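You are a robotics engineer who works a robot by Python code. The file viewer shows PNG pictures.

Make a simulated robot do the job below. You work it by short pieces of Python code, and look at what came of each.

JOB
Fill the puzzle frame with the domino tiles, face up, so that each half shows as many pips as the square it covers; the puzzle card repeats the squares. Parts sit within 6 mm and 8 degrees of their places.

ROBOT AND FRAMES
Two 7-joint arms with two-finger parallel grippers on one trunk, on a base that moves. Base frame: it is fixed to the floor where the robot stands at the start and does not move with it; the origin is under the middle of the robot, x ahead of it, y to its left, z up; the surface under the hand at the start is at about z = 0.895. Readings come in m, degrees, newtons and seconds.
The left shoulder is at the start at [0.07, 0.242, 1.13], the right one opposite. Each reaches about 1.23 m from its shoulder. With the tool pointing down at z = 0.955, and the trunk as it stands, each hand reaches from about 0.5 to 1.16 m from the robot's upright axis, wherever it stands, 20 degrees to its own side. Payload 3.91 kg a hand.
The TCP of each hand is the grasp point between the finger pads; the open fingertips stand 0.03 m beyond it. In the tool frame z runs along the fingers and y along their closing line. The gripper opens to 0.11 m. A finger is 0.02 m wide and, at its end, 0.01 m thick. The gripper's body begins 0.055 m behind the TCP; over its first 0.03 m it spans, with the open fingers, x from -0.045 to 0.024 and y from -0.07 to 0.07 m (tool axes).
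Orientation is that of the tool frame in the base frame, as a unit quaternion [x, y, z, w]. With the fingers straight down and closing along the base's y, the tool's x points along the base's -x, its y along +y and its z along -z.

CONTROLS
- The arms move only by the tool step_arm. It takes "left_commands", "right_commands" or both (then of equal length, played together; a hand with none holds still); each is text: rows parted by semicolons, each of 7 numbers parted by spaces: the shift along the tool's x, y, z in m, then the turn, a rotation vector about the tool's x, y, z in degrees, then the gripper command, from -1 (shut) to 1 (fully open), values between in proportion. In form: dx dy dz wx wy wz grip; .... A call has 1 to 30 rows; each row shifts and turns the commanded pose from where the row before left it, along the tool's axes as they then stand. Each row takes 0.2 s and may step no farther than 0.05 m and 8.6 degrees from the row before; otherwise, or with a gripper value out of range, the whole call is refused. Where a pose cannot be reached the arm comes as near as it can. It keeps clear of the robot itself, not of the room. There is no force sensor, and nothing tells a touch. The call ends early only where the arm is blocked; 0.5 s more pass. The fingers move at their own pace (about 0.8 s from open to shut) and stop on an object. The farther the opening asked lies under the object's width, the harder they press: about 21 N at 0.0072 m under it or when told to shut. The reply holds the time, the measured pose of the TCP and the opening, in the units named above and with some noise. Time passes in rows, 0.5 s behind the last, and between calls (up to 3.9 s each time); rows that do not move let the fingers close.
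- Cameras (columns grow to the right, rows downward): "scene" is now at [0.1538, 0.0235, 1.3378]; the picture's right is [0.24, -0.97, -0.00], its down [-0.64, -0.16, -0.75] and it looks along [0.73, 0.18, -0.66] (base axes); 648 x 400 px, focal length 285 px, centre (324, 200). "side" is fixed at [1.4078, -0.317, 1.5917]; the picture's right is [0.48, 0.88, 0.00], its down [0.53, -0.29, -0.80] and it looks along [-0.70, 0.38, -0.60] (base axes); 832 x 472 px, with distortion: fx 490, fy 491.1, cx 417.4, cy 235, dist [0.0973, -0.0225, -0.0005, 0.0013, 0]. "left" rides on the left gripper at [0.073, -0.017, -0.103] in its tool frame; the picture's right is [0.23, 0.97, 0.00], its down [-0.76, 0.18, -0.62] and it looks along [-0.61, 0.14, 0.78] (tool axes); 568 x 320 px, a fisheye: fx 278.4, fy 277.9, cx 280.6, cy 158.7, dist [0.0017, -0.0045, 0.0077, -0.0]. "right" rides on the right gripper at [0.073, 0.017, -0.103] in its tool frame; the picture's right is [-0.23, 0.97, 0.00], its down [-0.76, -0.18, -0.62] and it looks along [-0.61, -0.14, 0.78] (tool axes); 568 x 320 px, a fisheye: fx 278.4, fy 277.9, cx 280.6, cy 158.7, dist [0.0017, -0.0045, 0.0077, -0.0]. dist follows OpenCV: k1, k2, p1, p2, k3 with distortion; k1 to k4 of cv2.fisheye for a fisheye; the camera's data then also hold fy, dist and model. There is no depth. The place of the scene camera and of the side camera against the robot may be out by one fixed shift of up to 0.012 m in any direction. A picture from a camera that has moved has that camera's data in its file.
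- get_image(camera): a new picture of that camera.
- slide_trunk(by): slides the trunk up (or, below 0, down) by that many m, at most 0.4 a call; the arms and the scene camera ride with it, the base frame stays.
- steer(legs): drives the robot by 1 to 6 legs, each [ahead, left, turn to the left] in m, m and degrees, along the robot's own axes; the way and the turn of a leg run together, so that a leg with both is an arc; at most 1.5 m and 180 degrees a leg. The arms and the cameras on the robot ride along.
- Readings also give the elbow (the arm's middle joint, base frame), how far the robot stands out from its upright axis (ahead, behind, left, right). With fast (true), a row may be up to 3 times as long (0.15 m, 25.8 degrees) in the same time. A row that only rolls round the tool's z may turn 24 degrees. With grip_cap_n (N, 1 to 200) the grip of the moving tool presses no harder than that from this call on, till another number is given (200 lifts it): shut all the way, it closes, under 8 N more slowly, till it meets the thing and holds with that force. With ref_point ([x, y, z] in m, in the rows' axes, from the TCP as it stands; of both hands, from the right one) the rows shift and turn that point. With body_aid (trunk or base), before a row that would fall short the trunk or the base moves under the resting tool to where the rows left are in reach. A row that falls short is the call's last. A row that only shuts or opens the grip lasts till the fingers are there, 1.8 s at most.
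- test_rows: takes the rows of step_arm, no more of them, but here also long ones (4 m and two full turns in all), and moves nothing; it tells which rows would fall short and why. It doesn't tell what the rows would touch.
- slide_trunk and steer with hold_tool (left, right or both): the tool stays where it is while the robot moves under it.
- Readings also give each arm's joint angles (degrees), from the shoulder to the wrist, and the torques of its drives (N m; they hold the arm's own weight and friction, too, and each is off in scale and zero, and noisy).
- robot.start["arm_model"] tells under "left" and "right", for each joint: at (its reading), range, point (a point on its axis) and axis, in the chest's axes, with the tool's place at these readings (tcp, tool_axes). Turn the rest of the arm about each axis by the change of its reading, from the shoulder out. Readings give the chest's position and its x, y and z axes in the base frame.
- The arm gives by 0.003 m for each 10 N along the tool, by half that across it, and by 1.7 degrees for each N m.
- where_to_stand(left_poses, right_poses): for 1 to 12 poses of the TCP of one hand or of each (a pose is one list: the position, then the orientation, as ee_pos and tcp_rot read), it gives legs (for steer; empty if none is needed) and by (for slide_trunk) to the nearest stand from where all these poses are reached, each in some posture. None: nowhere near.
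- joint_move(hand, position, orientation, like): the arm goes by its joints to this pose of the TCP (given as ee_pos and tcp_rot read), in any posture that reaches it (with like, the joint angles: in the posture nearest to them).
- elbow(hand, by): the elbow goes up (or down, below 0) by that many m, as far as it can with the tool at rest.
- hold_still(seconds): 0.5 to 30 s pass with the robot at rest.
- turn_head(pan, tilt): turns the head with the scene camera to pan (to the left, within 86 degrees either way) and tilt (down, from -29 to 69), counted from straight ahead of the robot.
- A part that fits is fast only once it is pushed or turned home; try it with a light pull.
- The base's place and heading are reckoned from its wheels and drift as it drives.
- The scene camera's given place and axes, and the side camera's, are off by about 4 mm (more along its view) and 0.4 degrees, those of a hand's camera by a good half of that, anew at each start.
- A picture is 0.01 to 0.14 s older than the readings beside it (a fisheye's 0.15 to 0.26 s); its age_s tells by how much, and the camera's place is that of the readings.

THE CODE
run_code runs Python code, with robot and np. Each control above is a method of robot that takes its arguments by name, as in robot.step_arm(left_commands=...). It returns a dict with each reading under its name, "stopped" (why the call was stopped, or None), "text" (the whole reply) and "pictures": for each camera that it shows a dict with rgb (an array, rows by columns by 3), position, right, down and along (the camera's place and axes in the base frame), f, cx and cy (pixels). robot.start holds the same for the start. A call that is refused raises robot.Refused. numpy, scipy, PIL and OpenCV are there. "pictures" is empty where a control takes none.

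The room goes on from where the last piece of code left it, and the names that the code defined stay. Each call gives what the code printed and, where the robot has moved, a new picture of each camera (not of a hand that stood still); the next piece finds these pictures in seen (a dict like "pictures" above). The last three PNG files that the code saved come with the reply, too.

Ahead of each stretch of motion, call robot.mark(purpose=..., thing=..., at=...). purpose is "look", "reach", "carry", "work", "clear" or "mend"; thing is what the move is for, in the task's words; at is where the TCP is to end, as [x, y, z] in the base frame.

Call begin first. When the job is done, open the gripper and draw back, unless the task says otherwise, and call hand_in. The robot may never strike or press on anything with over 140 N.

Request:
begin()

```text
The code runs in /workdir/runs/start0.
time: 0.0
left_ee_pos: [0.695, 0.3442, 1.1366]
left_tcp_rot: [0.0, 1.0, 0.0, -0.001]
left_opening: 0.1101
left_joint angles: [83.8, 57.7, -58.7, 110.6, 95.9, -115.3, 53.3]
left_joint torques: [38.52, 6.61, 17.16, -0.22, -0.29, -0.6, -0.38]
left_elbow: [0.387, 0.6811, 1.1143]
right_ee_pos: [0.6964, -0.2508, 1.1112]
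right_tcp_rot: [0.0, 1.0, -0.001, -0.001]
right_opening: 0.1099
right_joint angles: [81.0, 49.4, -57.9, 112.6, 93.9, -115.3, 62.4]
right_joint torques: [27.31, 3.24, 19.17, 1.26, 0.18, -0.06, 0.09]
right_elbow: [0.4449, -0.6356, 1.0913]
trunk travel left (down, up): [-0.575, 0.365]
robot x, y, heading: [0.0006, 0.0012, -0.2]
stands out: [0.761, 0.27, 0.779, 0.728]
chest position: [0.0101, 0.0012, 1.1292]
chest axes: [[1.0, 0.0, -0.0092], [0.0, 1.0, -0.0006], [0.0092, 0.0006, 1.0]]
head pan, tilt: [14.0, 41.0]
at 0 s; pictures: scene, right, left, side
```

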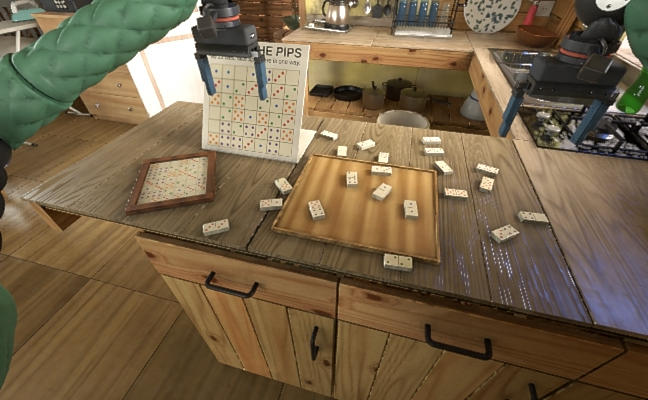

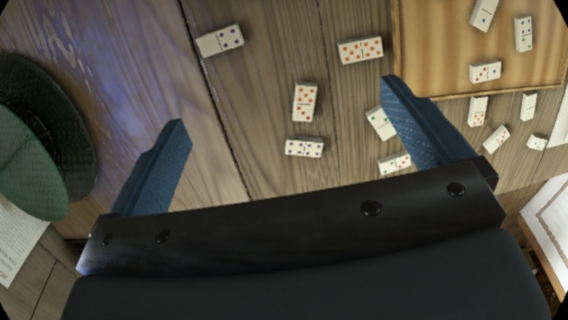

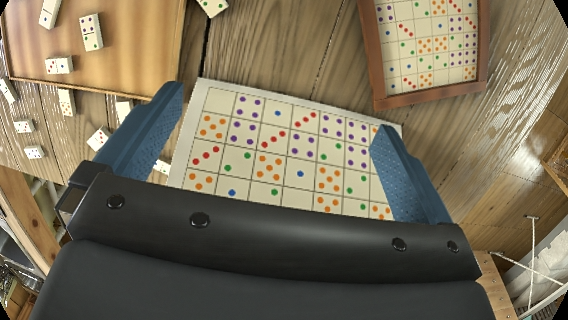

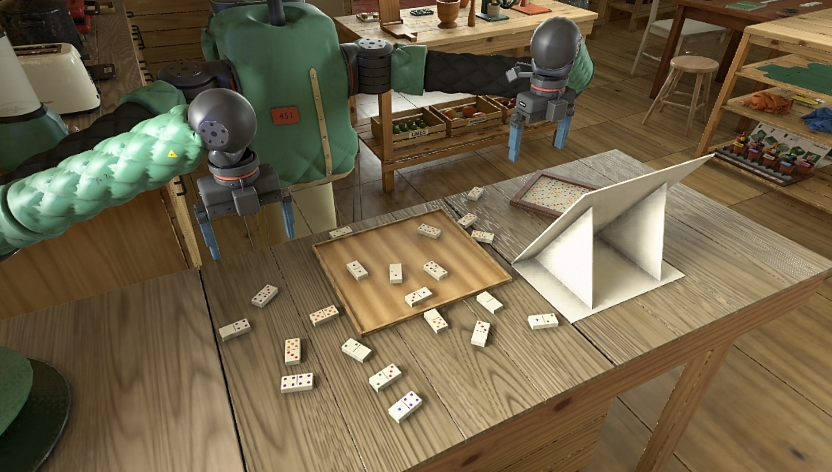

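```python
import cv2, os, json
from PIL import Image
print(robot.start.keys())
for k,p in robot.start['pictures'].items():
    print(k, {a:(b if a!='rgb' else b.shape) for a,b in p.items()})
print(robot.start['arm_model'])
def save(name, rgb, box=None, s=3):
    if box is not None:
        rgb = rgb[box[1]:box[3], box[0]:box[2]]
    im = cv2.resize(rgb, None, fx=s, fy=s, interpolation=cv2.INTER_CUBIC)
    Image.fromarray(im).save(name)
P0 = robot.start['pictures']
save('a.png', P0['scene']['rgb'], (110,30,330,250), 5)
save('b.png', P0['left']['rgb'], None, 3)
save('c.png', P0['side']['rgb'], (200,160,620,440), 4)
print(os.getcwd())
```

```text
dict_keys(['stopped', 'text', 'time', 'left_ee_pos', 'left_tcp_rot', 'left_opening', 'left_joint angles', 'left_joint torques', 'left_elbow', 'right_ee_pos', 'right_tcp_rot', 'right_opening', 'right_joint angles', 'right_joint torques', 'right_elbow', 'trunk travel left (down, up)', 'robot x, y, heading', 'stands out', 'chest position', 'chest axes', 'head pan, tilt', 'pictures', 'arm_model'])
scene {'position': array([0.1538, 0.0235, 1.3378]), 'right': array([ 0.2411, -0.9705, -0.0017]), 'down': array([-0.644 , -0.1587, -0.7484]), 'along': array([ 0.726 ,  0.1815, -0.6633]), 'f': 284.7, 'cx': 324.0, 'cy': 200.0, 'age_s': 0.077, 'rgb': (400, 648, 3)}
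right {'position': array([ 0.6242, -0.2342,  1.2146]), 'right': array([ 0.2273,  0.9738, -0.0013]), 'down': array([ 0.7624, -0.1771,  0.6224]), 'along': array([ 0.6059, -0.1425, -0.7827]), 'f': 278.4, 'cx': 280.6, 'cy': 158.7, 'fy': 277.9, 'dist': array([ 0.0017, -0.0045,  0.0077, -0.    ]), 'model': 'fisheye', 'age_s': 0.195, 'rgb': (320, 568, 3)}
left {'position': array([0.6197, 0.3276, 1.2389]), 'right': array([-0.2261,  0.9741,  0.0018]), 'down': array([0.7629, 0.1759, 0.6222]), 'along': array([ 0.6057,  0.142 , -0.7828]), 'f': 278.4, 'cx': 280.6, 'cy': 158.7, 'fy': 277.9, 'dist': array([ 0.0017, -0.0045,  0.0077, -0.    ]), 'model': 'fisheye', 'age_s': 0.209, 'rgb': (320, 568, 3)}
side {'position': array([ 1.4078, -0.317 ,  1.5917]), 'right': array([0.4768, 0.879 , 0.    ]), 'down': array([ 0.5259, -0.2853, -0.8013]), 'along': array([-0.7043,  0.3821, -0.5983]), 'f': 490.0, 'cx': 417.4, 'cy': 235.0, 'fy': 491.1, 'dist': array([ 0.0973, -0.0225, -0.0005,  0.0013,  0.    ]), 'model': 'radial', 'age_s': 0.09, 'rgb': (472, 832, 3)}
{'left': {'at': [83.77, 57.7, -58.67, 110.64, 95.95, -115.26, 53.28], 'range': [[-66.0, 170.0], [-23.0, 147.0], [-147.0, 147.0], [2.0, 144.0], [-164.0, 164.0], [-115.0, 115.0], [-172.0, 172.0]], 'point': [[0.0596, 0.1552, 0.0014], [0.0596, 0.2419, 0.0014], [0.1459, 0.379, -0.0071], [0.3757, 0.6821, -0.0105], [0.4894, 0.5896, 0.063], [0.6705, 0.3434, 0.2108], [0.6715, 0.3435, 0.1558]], 'axis': [[0.0, -1.0, -0.0006], [0.0994, -0.0006, 0.995], [-0.5316, -0.8453, 0.0526], [0.3524, -0.2773, -0.8938], [-0.5334, 0.7253, -0.4353], [-0.8013, -0.5981, -0.0145], [-0.0173, -0.0011, 0.9998]], 'slides': [False, False, False, False, False, False, False], 'tcp': [0.6738, 0.3436, 0.0208], 'tool_axes': [[-0.9999, -0.0001, -0.0173], [-0.0001, 1.0, 0.0011], [0.0173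, 0.0011, -0.9998]]}, 'right': {'at': [80.99, 49.43, -57.92, 112.64, 93.92, -115.3, 62.39], 'range': [[-66.0, 170.0], [-23.0, 147.0], [-147.0, 147.0], [2.0, 144.0], [-164.0, 164.0], [-115.0, 115.0], [-172.0, 172.0]], 'point': [[0.0596, -0.1565, 0.0012], [0.0596, -0.2431, 0.0012], [0.164, -0.3664, -0.0145], [0.434, -0.6334, -0.035], [0.5321, -0.5237, 0.0373], [0.672, -0.2518, 0.1848], [0.673, -0.2518, 0.1298]], 'axis': [[0.0, -1.0, -0.0006], [-0.1475, 0.0006, -0.9891], [0.6433, -0.7595, -0.0964], [-0.274, -0.346, 0.8974], [0.4121, 0.8008, 0.4346], [0.8857, -0.4641, 0.0152], [0.0172, 0.0001, -0.9999]], 'slides': [False, False, False, False, False, False, False], 'tcp': [0.6753, -0.2518, -0.0052], 'tool_axes': [[-0.9999, 0.0007, -0.0172], [0.0007, 1.0, 0.0001], [0.0172, 0.0001, -0.9999]]}}
/workdir/runs/start0
at 0 s; pictures: a.png, b.png, c.png
```

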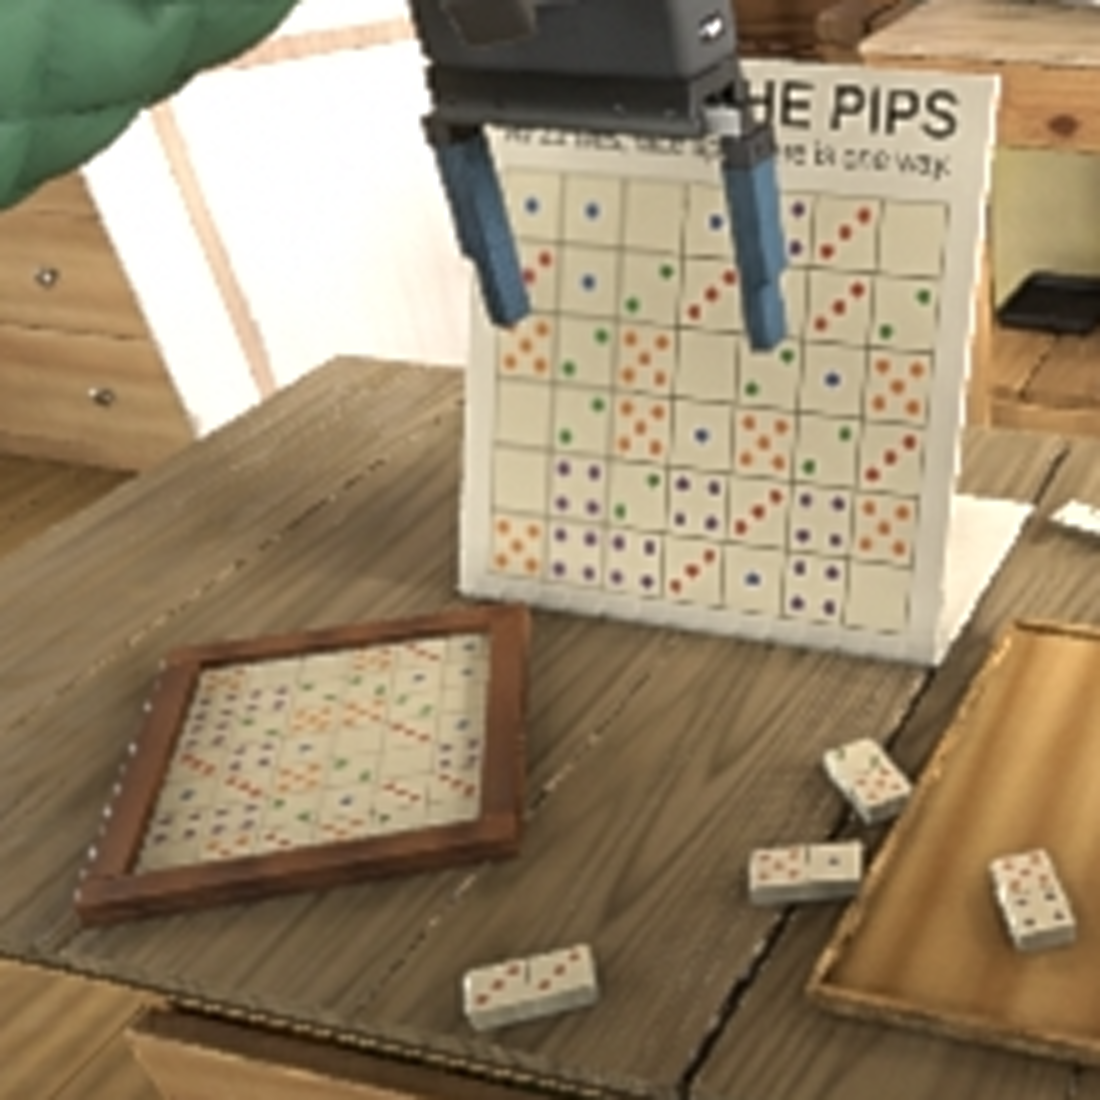

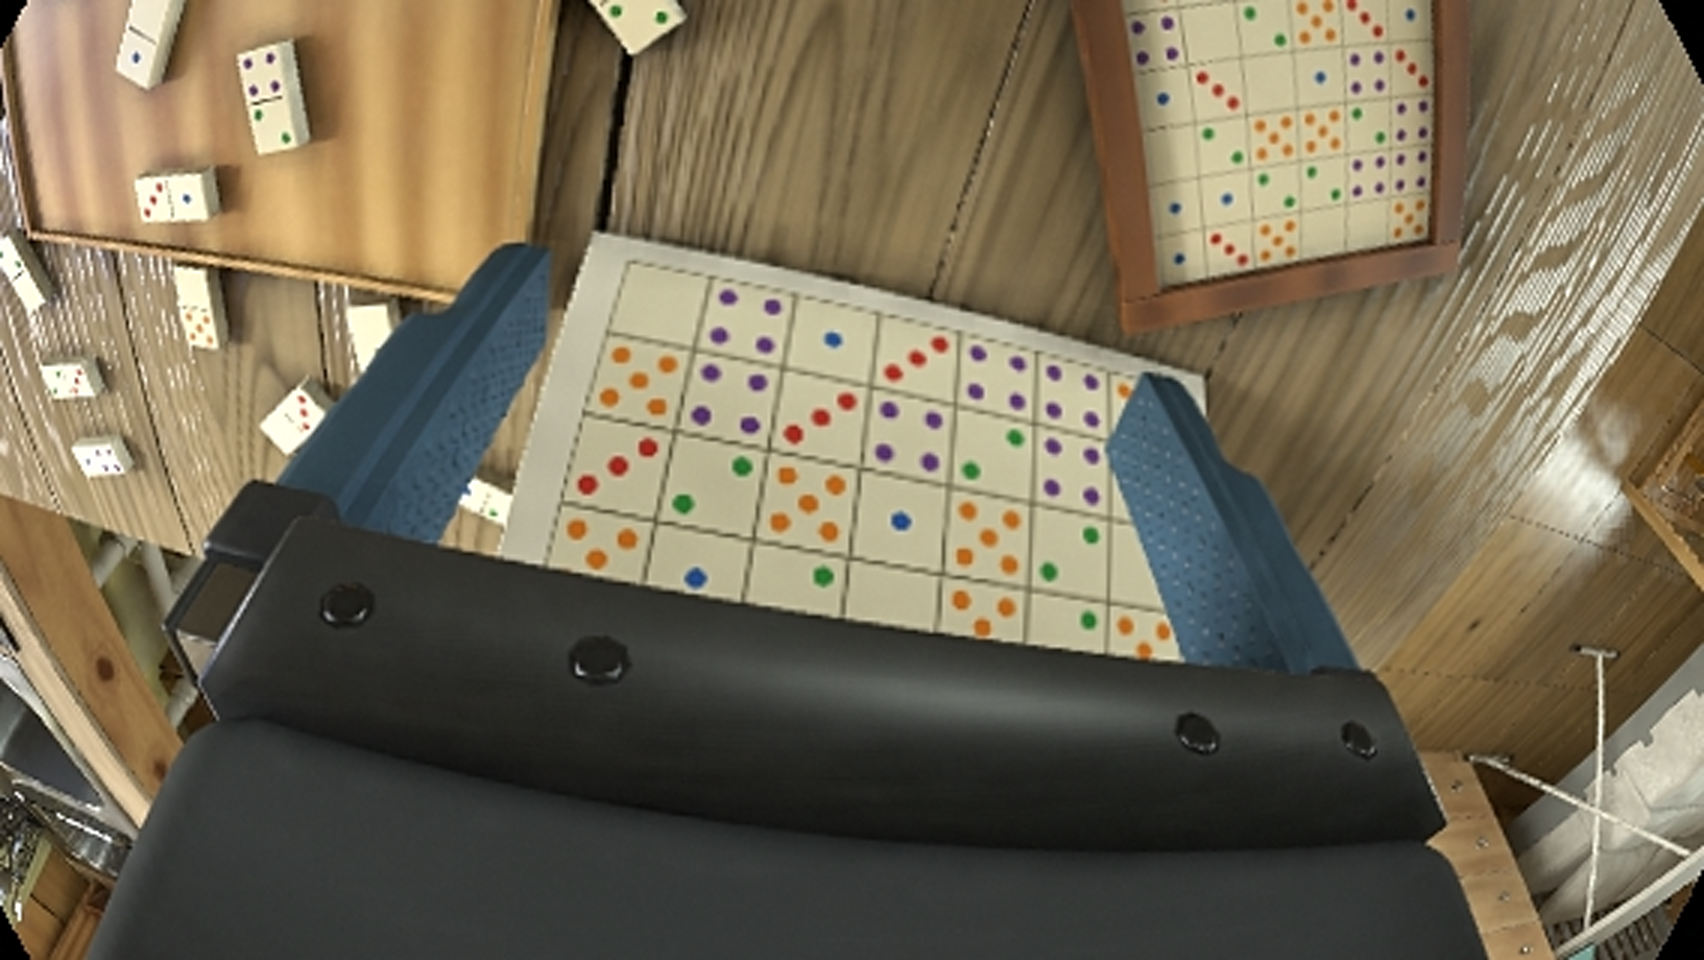

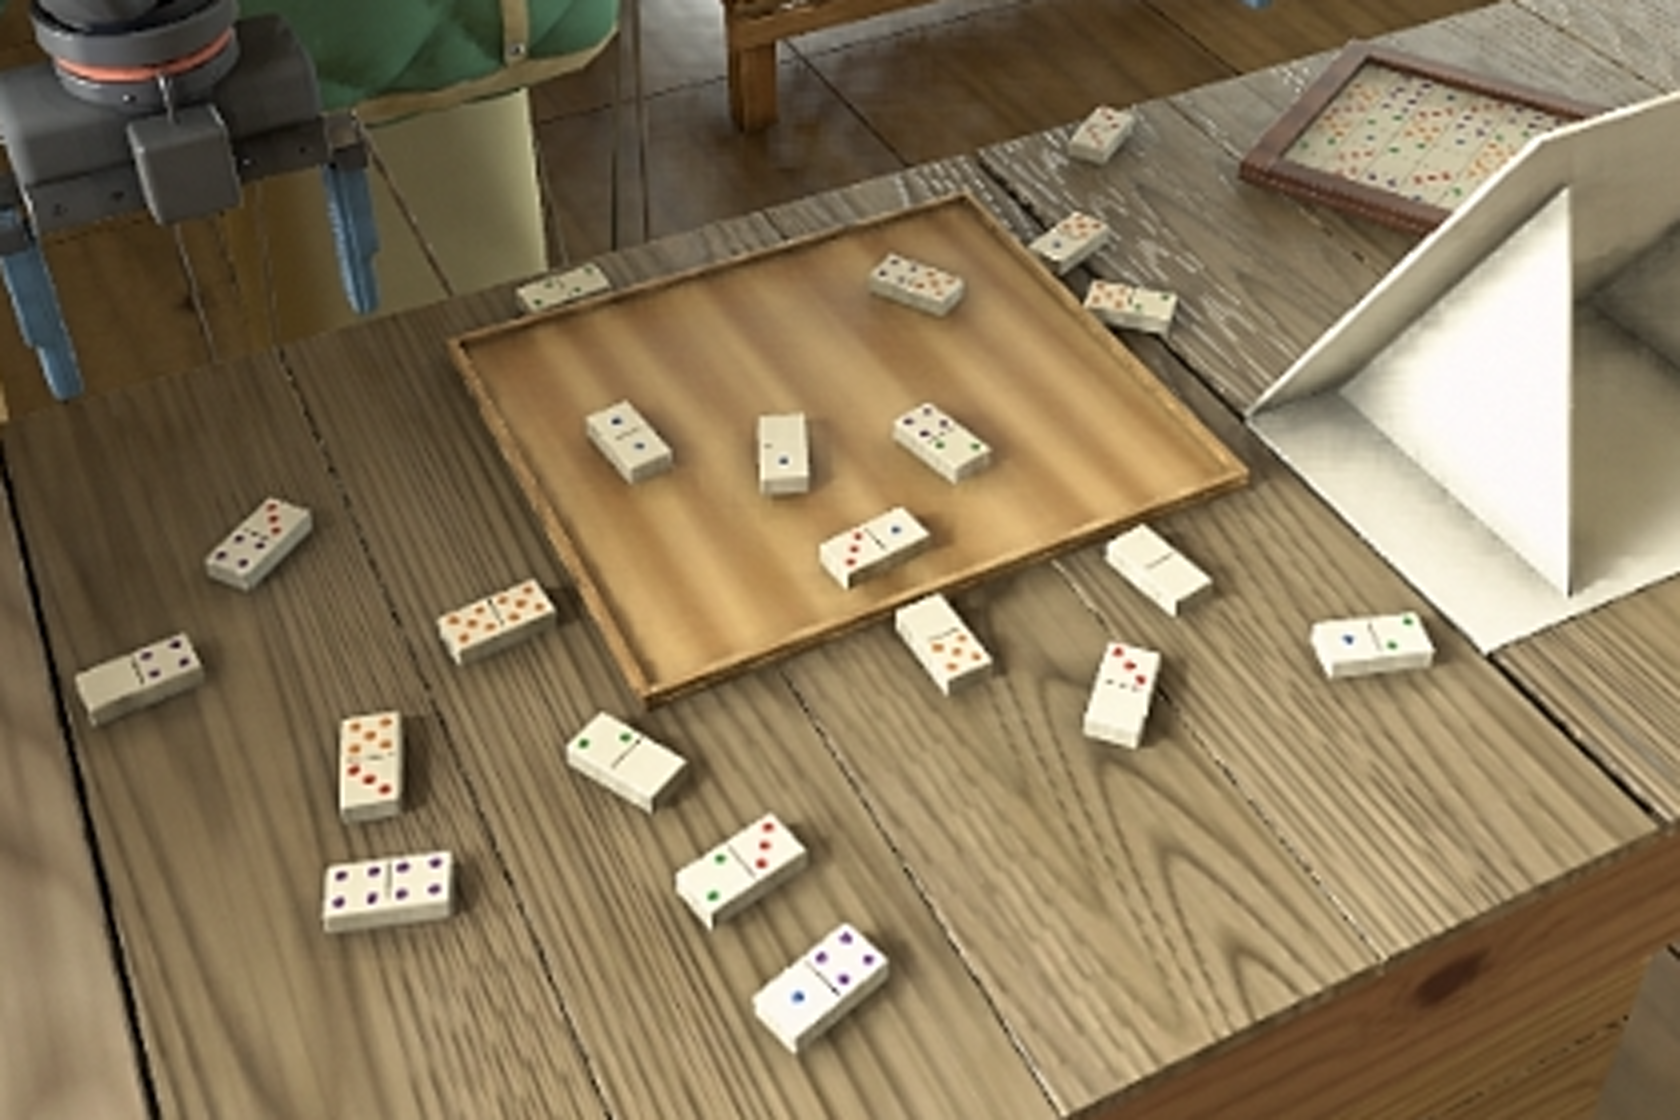

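```python
from scipy.spatial.transform import Rotation as Rot
from scipy.optimize import least_squares
def camR(c): 
    R=np.array([c['right'],c['down'],c['along']],float)
    u,_,vt=np.linalg.svd(R); return u@vt
def proj_cam(c,Xc):
    Xc=np.asarray(Xc,float); fx=c['f']; fy=c.get('fy',fx); m=c.get('model')
    x=Xc[...,0]; y=Xc[...,1]; z=Xc[...,2]
    if m=='fisheye':
        r=np.hypot(x,y)+1e-12; th=np.arctan2(r,z); k=c['dist']
        thd=th*(1+k[0]*th**2+k[1]*th**4+k[2]*th**6+k[3]*th**8)
        a=thd*x/r; b=thd*y/r
    else:
        a=x/z; b=y/z
        if m=='radial':
            k1,k2,p1,p2,k3=c['dist']; r2=a*a+b*b; s=1+k1*r2+k2*r2**2+k3*r2**3
            a,b=a*s+2*p1*a*b+p2*(r2+2*a*a), b*s+p1*(r2+2*b*b)+2*p2*a*b
    return np.stack([fx*a+c['cx'],fy*b+c['cy']],-1)
def proj(c,X):
    return proj_cam(c,(np.asarray(X,float)-c['position'])@camR(c).T)
def ray(c,uv):
    uv=np.asarray(uv,float).reshape(-1,1,2); fx=c['f']; fy=c.get('fy',fx); m=c.get('model')
    K=np.array([[fx,0,c['cx']],[0,fy,c['cy']],[0,0,1.]])
    if m=='fisheye':
        a=(uv[:,0,0]-c['cx'])/fx; b=(uv[:,0,1]-c['cy'])/fy; thd=np.hypot(a,b)+1e-12; th=thd.copy(); k=c['dist']
        for _ in range(20): th=thd/(1+k[0]*th**2+k[1]*th**4+k[2]*th**6+k[3]*th**8)
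        d=np.stack([np.sin(th)*a/thd,np.sin(th)*b/thd,np.cos(th)],-1)
    else:
        n=cv2.undistortPoints(uv,K,np.array(c['dist']) if m=='radial' else None)[:,0]
        d=np.c_[n,np.ones(len(n))]; d/=np.linalg.norm(d,axis=1)[:,None]
    return d@camR(c)
def hit(c,uv,z):
    d=ray(c,uv); t=(z-c['position'][2])/d[:,2]; return c['position']+d*t[:,None]
def ortho(c,z,x0,x1,y0,y1,res=0.0005,rgb=None):
    # picture: up = +x, left = +y
    xs=np.arange(x1,x0,-res); ys=np.arange(y1,y0,-res)
    X,Y=np.meshgrid(xs,ys,indexing='ij'); uv=proj(c,np.stack([X,Y,np.full_like(X,z)],-1)).astype(np.float32)
    return cv2.remap(c['rgb'] if rgb is None else rgb,uv[...,0],uv[...,1],cv2.INTER_CUBIC)
def avg(cam,n=6):
    ps=[robot.get_image(camera=cam)['pictures'][cam] for _ in range(n)]
    c=dict(ps[-1]); c['rgb']=np.clip(np.mean([p['rgb'].astype(float) for p in ps],0)+.5,0,255).astype(np.uint8)
    for k in ['position','right','down','along']: c[k]=np.mean([p[k] for p in ps],0)
    c['spread']=np.std([p['position'] for p in ps],0)
    return c
A0={k:avg(k,8) for k in ['scene','side','left','right']}
for k in A0: print(k,A0[k]['position'],A0[k]['spread'])
r=robot.get_image(camera='left'); print(r['text'])
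def grid(im,x0,x1,y0,y1,res,step=0.05):
    im=im.copy()
    for x in np.arange(np.ceil(x0/step)*step,x1,step):
        v=int(round((x1-x)/res)); cv2.line(im,(0,v),(12,v),(255,0,0),1); cv2.putText(im,'%.2f'%x,(14,v+4),0,0.4,(255,255,0),1)
    for y in np.arange(np.ceil(y0/step)*step,y1,step):
        u=int(round((y1-y)/res)); cv2.line(im,(u,0),(u,12),(255,0,0),1); cv2.putText(im,'%.2f'%y,(u-15,24),0,0.4,(255,255,0),1)
    return im
B=(0.38,1.02,-0.36,0.62)
for k,n in [('scene','a.png'),('side','b.png')]:
    Image.fromarray(grid(ortho(A0[k],0.907,*B,0.0006),*B,0.0006)).save(n)
l=ortho(A0['left'],0.907,*B,0.0006); rr=ortho(A0['right'],0.907,*B,0.0006)
m=l.copy(); cut=int((0.62-0.0)/0.0006); m[:,cut:]=rr[:,cut:]
Image.fromarray(grid(m,*B,0.0006)).save('c.png')
```

```text
scene [0.1538 0.0235 1.3378] [2.77555756e-17 3.46944695e-18 2.22044605e-16]
side [ 1.4078 -0.317   1.5917] [0.00000000e+00 0.00000000e+00 2.22044605e-16]
left [0.6197 0.3276 1.2389] [0.00000000e+00 5.55111512e-17 0.00000000e+00]
right [ 0.6242 -0.2342  1.2146] [0. 0. 0.]
taken
at 0 s; pictures: a.png, b.png, c.png
```

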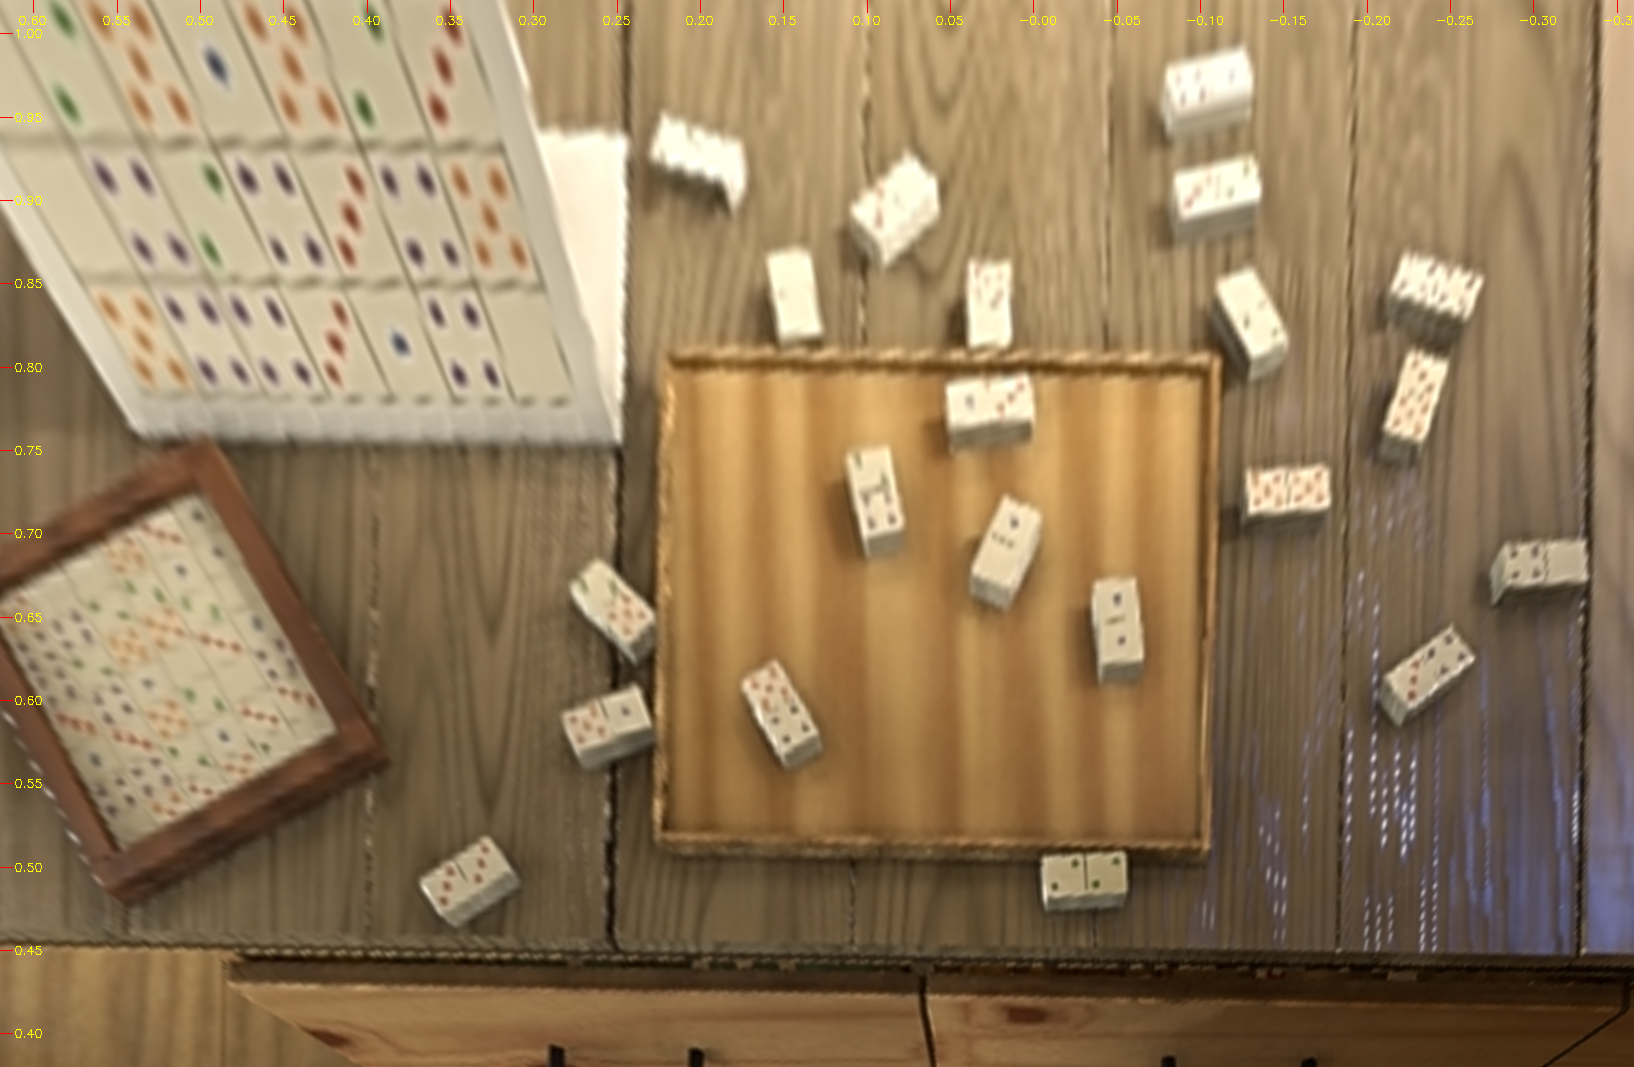

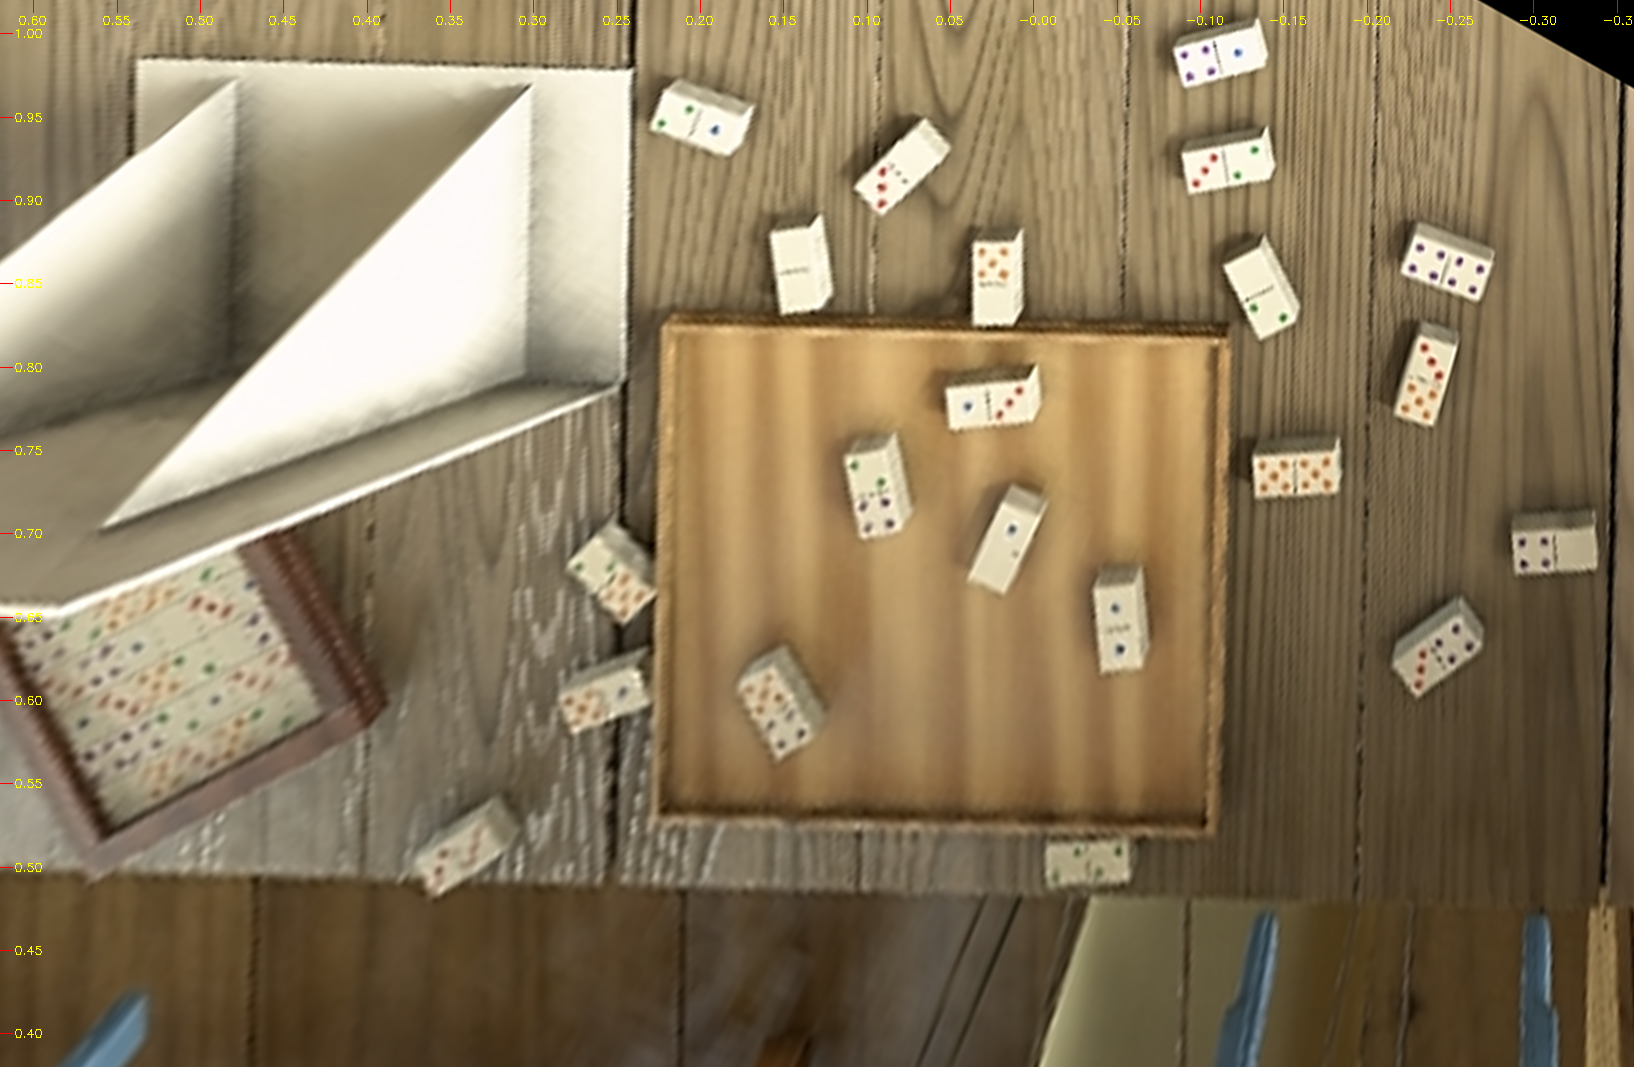

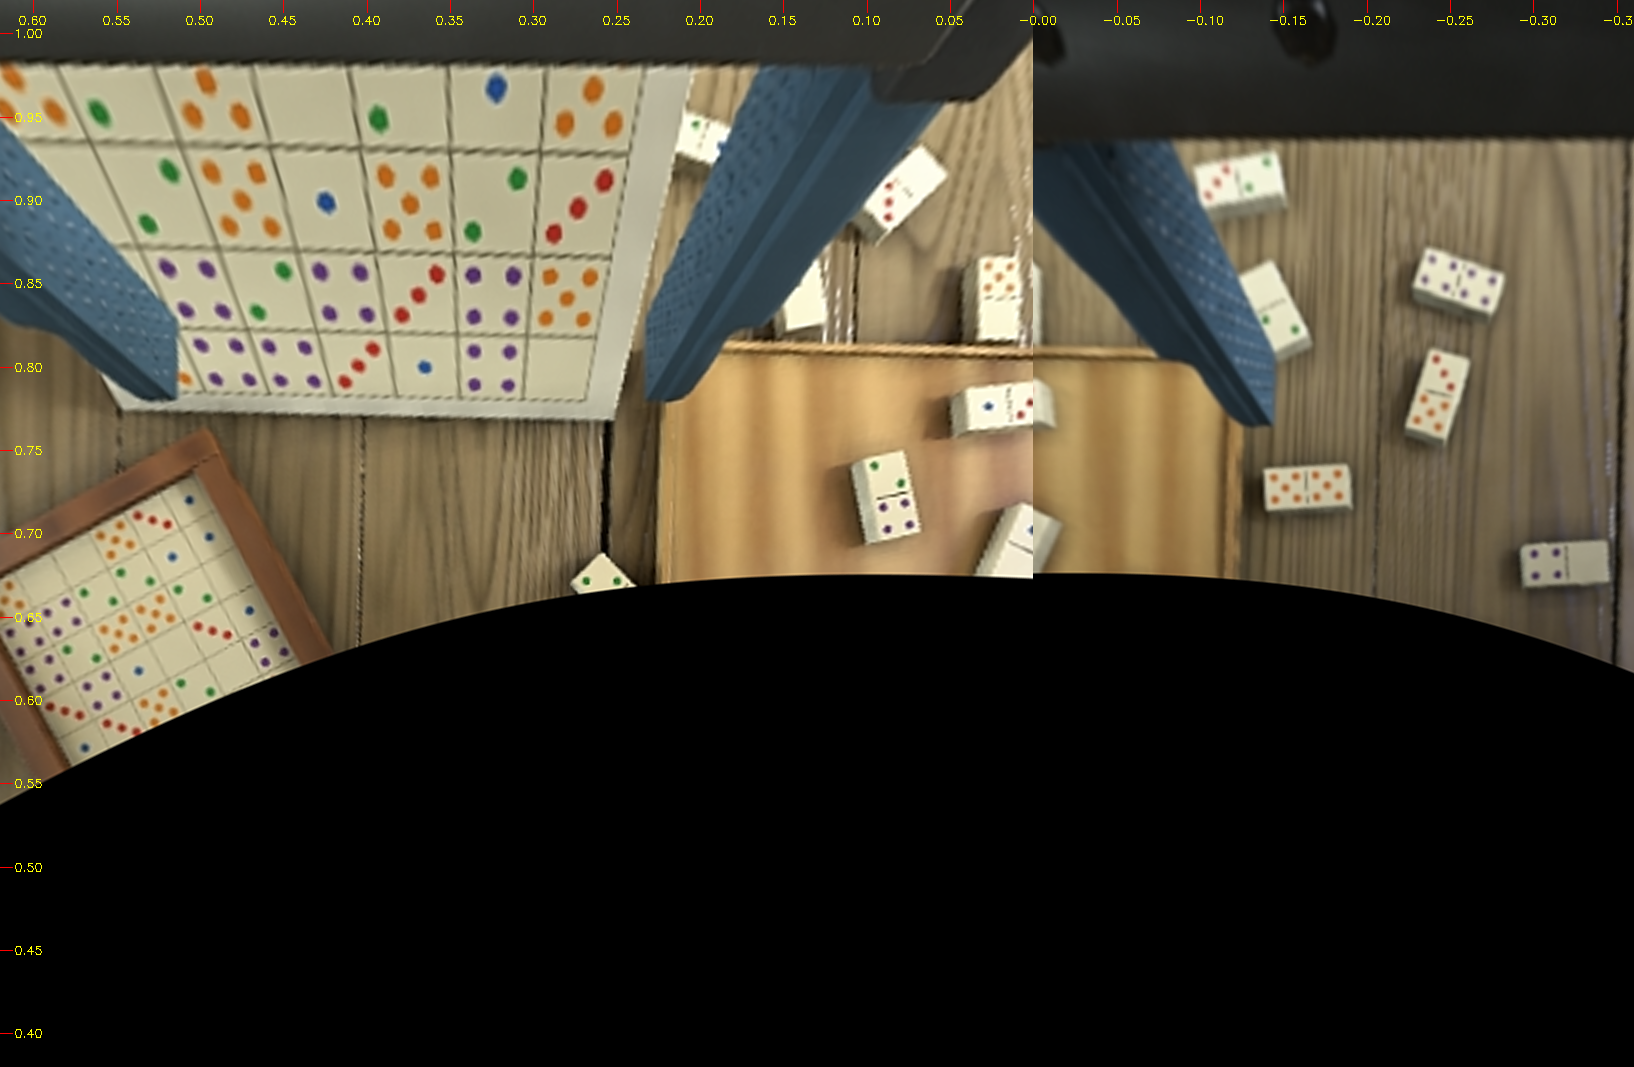

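```python
G=np.array([[1,1,0,1,4,3,0],[3,1,2,3,0,3,2],[5,2,5,0,2,1,5],[0,2,5,1,5,2,3],[0,4,2,4,3,4,5],[5,4,4,3,1,4,0]])
print(np.bincount(G.ravel()))
sols=[]
def solve(cov,used,cur):
    f=np.argwhere(~cov)
    if len(f)==0: sols.append(list(cur)); return
    r,c=f[0]
    for dr,dc in((0,1),(1,0)):
        r2,c2=r+dr,c+dc
        if r2<6 and c2<7 and not cov[r2,c2]:
            k=tuple(sorted((int(G[r,c]),int(G[r2,c2]))))
            if k in used: continue
            cov[r,c]=cov[r2,c2]=True; solve(cov,used|{k},cur+[(k,(int(r),int(c)),(int(r2),int(c2)))]); cov[r,c]=cov[r2,c2]=False
solve(np.zeros((6,7),bool),set(),[])
print(len(sols))
for s in sols:
    M=[['']*7 for _ in range(6)]
    for k,a,b in s:
        M[a[0]][a[1]]=M[b[0]][b[1]]='%d%d'%k
    print('\n'.join(' '.join(r) for r in M))
save('a.png',A0['left']['rgb'],(340,0,520,230),6)
save('b.png',A0['side']['rgb'],(480,60,640,230),7)
save('c.png',A0['scene']['rgb'],(115,140,235,225),11)
```

```text
[7 7 7 7 7 7]
1
11 11 01 01 04 33 02
35 12 12 03 04 33 02
35 22 55 03 25 15 15
00 22 55 14 25 23 23
00 24 24 14 13 44 05
45 45 34 34 13 44 05
at 0 s; pictures: a.png, b.png, c.png
```

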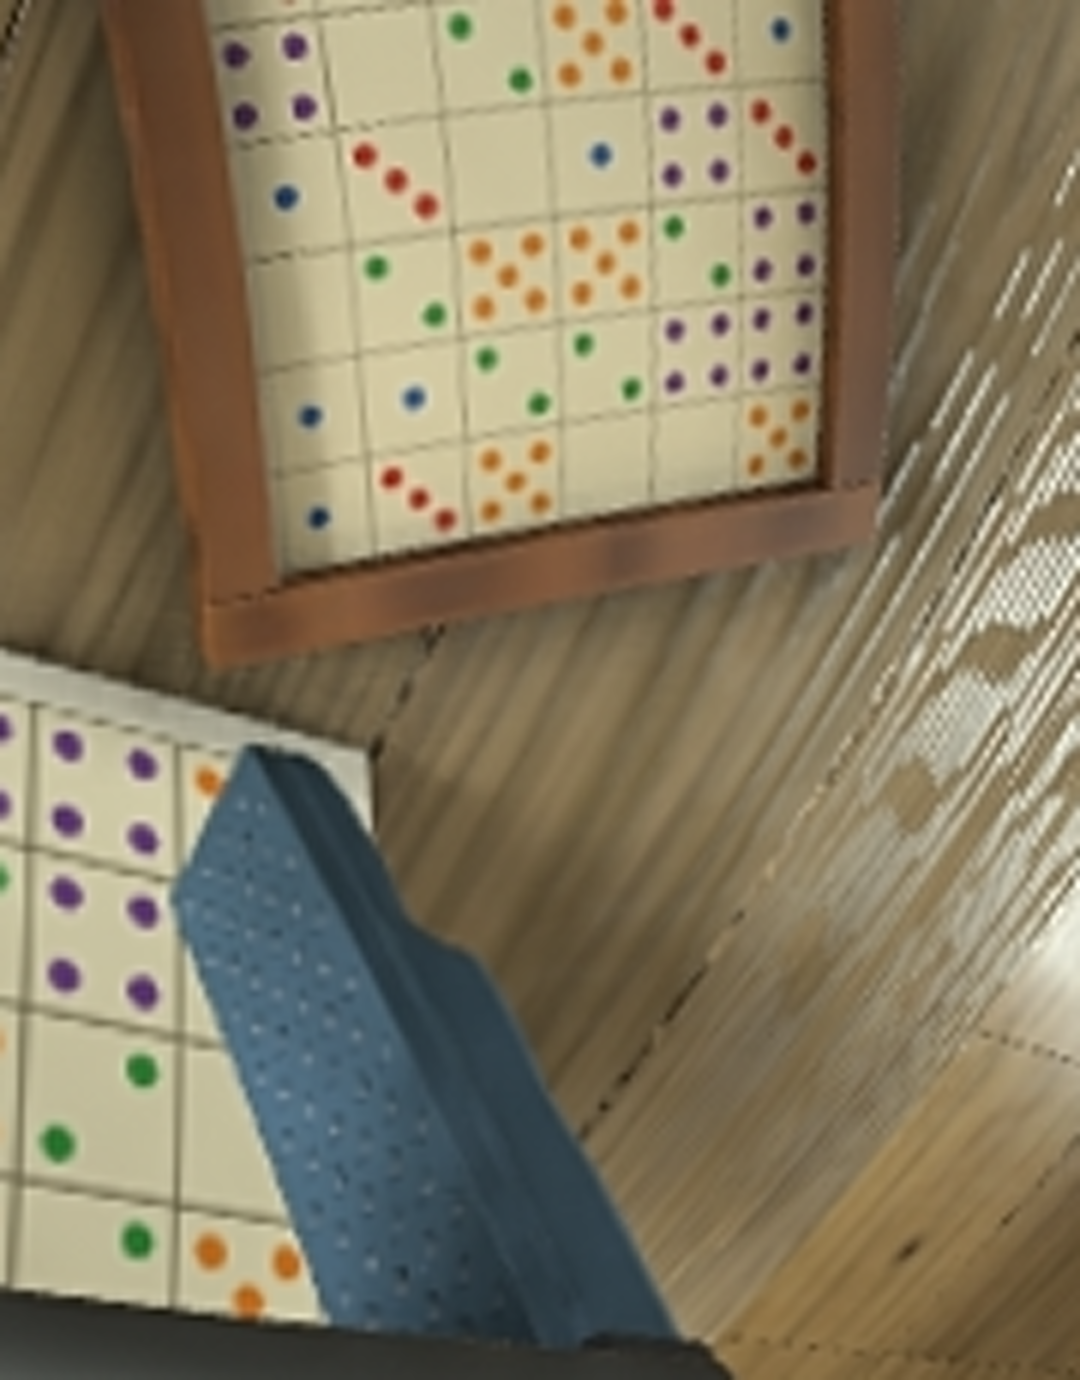

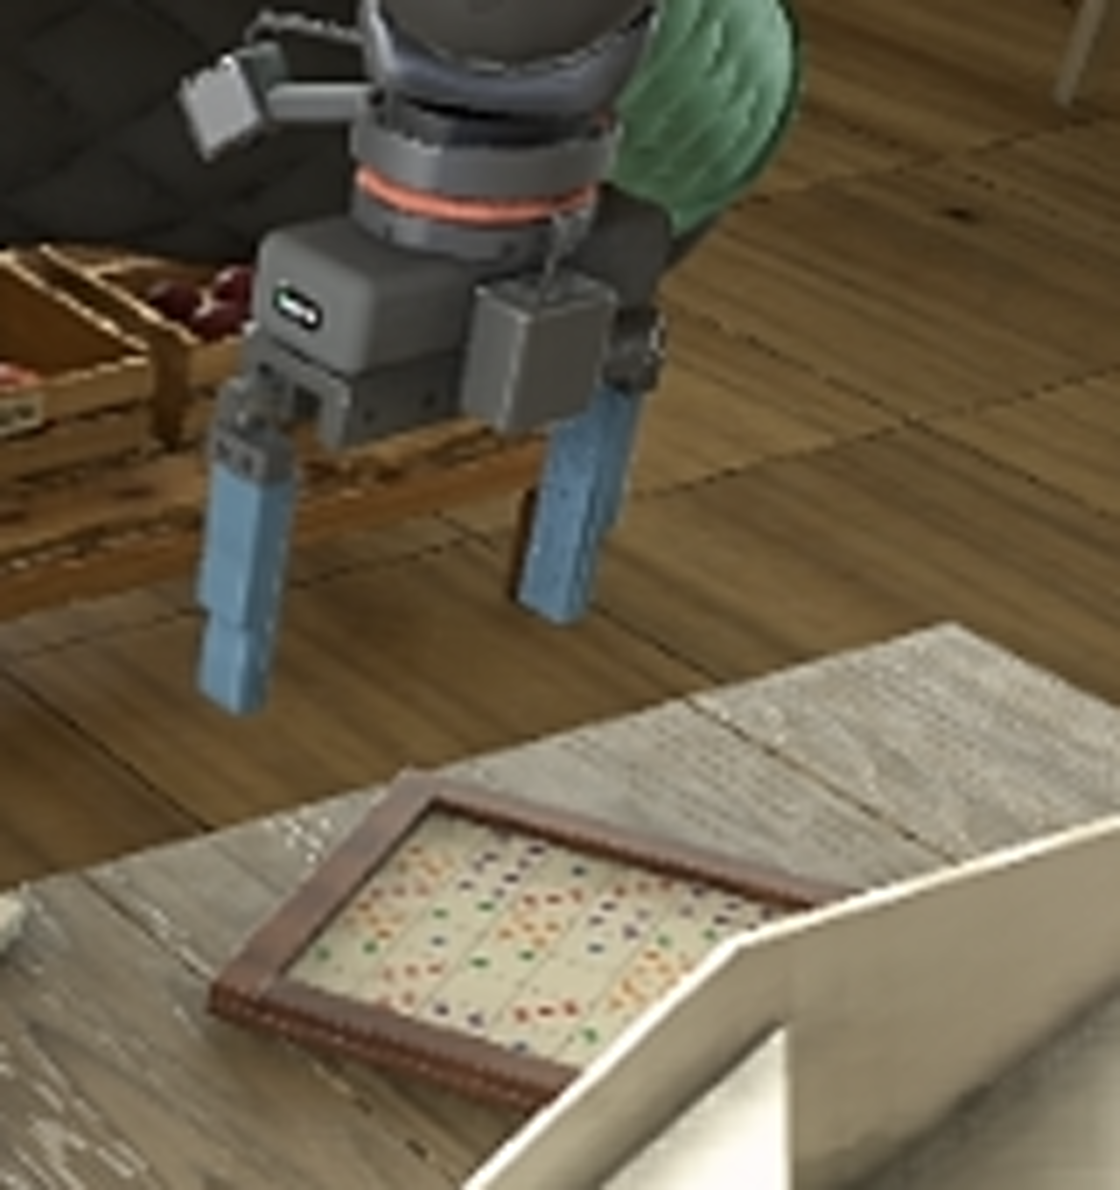

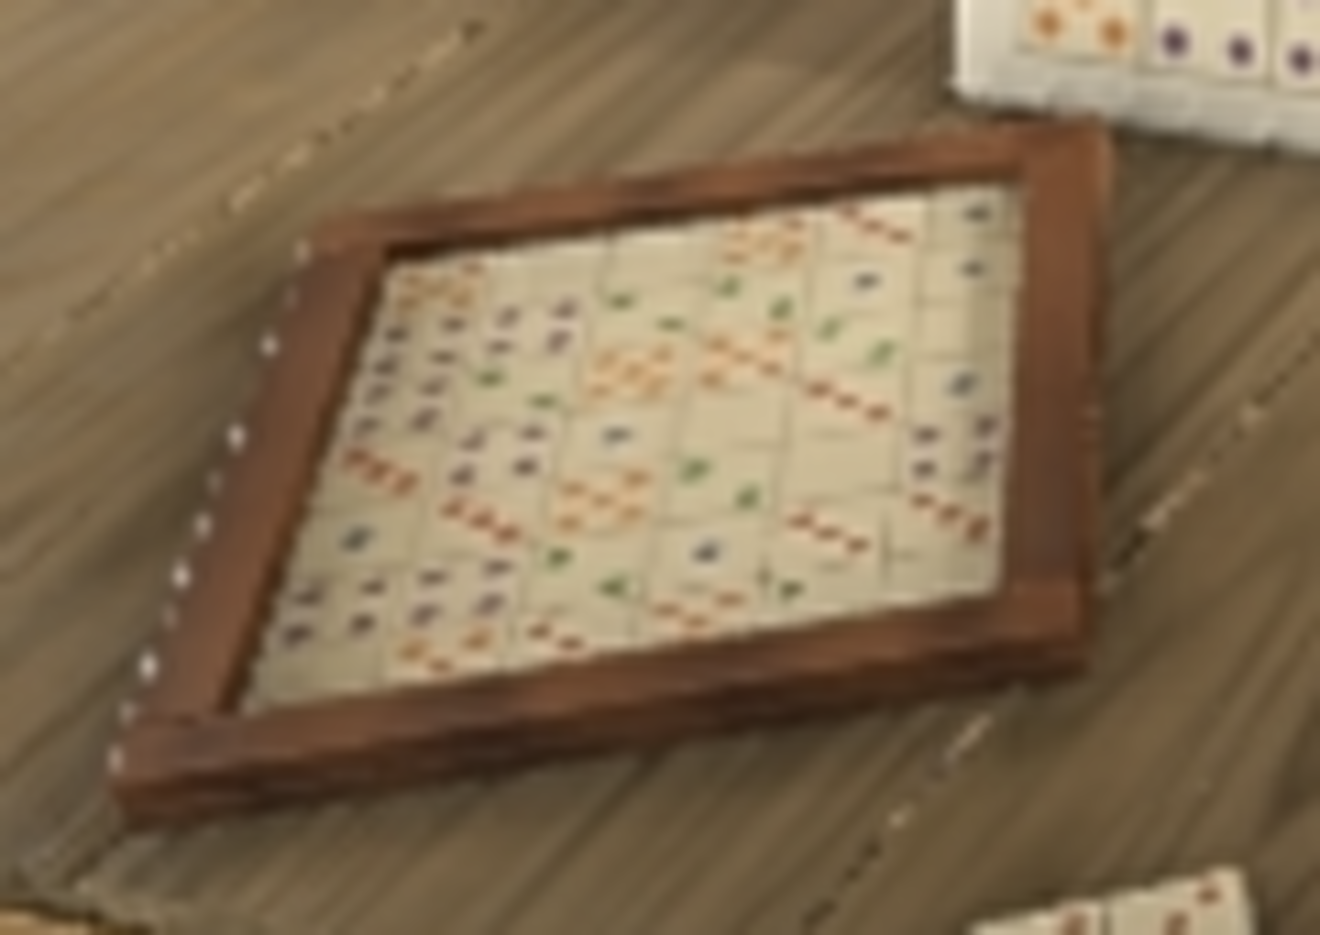

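```python
SOL=sols[0]
init={'12':((715,130),(675,116)),'03':((913,158),(882,187)),'14':((1238,52),(1197,63)),'23':((1246,162),(1205,171)),
'00':((791,250),(798,291)),'05':((992,304),(992,263)),'02':((1249,277),(1268,313)),'44':((1426,262),(1466,275)),
'35':((1432,361),(1418,401)),'13':((967,406),(1009,403)),'55':((1274,476),(1315,474)),'24':((868,474),(876,515)),
'01':((994,566),(1012,530)),'04':((1576,552),(1534,553)),'11':((1115,608),(1120,649)),'34':((1421,669),(1455,642)),
'25':((594,570),(624,598)),'15':((622,692),(583,708)),'45':((785,732),(765,696)),'33':((440,867),(476,843)),'22':((1066,865),(1107,864))}
# tile frame: +u points from the low half to the high half
T0={}
for k,(a,b) in init.items():
    a=np.array([1.02-a[1]*.0006,.62-a[0]*.0006]); b=np.array([1.02-b[1]*.0006,.62-b[0]*.0006])
    T0[k]=np.r_[(a+b)/2,np.arctan2(*(b-a)[::-1])]
def pips(n,s=1):
    return {0:[],1:[(0,0)],2:[(1,s),(-1,-s)],3:[(1,s),(0,0),(-1,-s)],4:[(1,1),(1,-1),(-1,1),(-1,-1)],5:[(1,1),(1,-1),(-1,1),(-1,-1),(0,0)]}[n]
def patch(c,Tm,w,h,res=0.0002):
    us=np.arange(-w/2,w/2,res); vs=np.arange(h/2,-h/2,-res)
    U,V=np.meshgrid(us,vs); X=np.stack([U,V,0*U],-1)@Tm[:3,:3].T+Tm[:3,3]
    uv=proj(c,X).astype(np.float32)
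    return cv2.remap(c['rgb'],uv[...,0],uv[...,1],cv2.INTER_CUBIC)
def Tz(x,y,z,yaw):
    M=np.eye(4); M[:3,:3]=Rot.from_euler('z',yaw).as_matrix(); M[:3,3]=x,y,z; return M
ims=[]
for k in sorted(T0):
    p=patch(A0['side'],Tz(*T0[k][:2],0.907,T0[k][2]),0.08,0.05,0.00025); cv2.putText(p,k,(3,15),0,0.6,(255,255,0),2); ims.append(p)
ims+= [np.zeros_like(ims[0])]*4
Image.fromarray(np.vstack([np.hstack(ims[i*5:i*5+5]) for i in range(5)])).save('a.png')
save('b.png',A0['right']['rgb'],(180,0,568,190),4)
save('c.png',A0['side']['rgb'],(490,130,740,340),6)
```

```text
at 0 s; pictures: a.png, b.png, c.png
```

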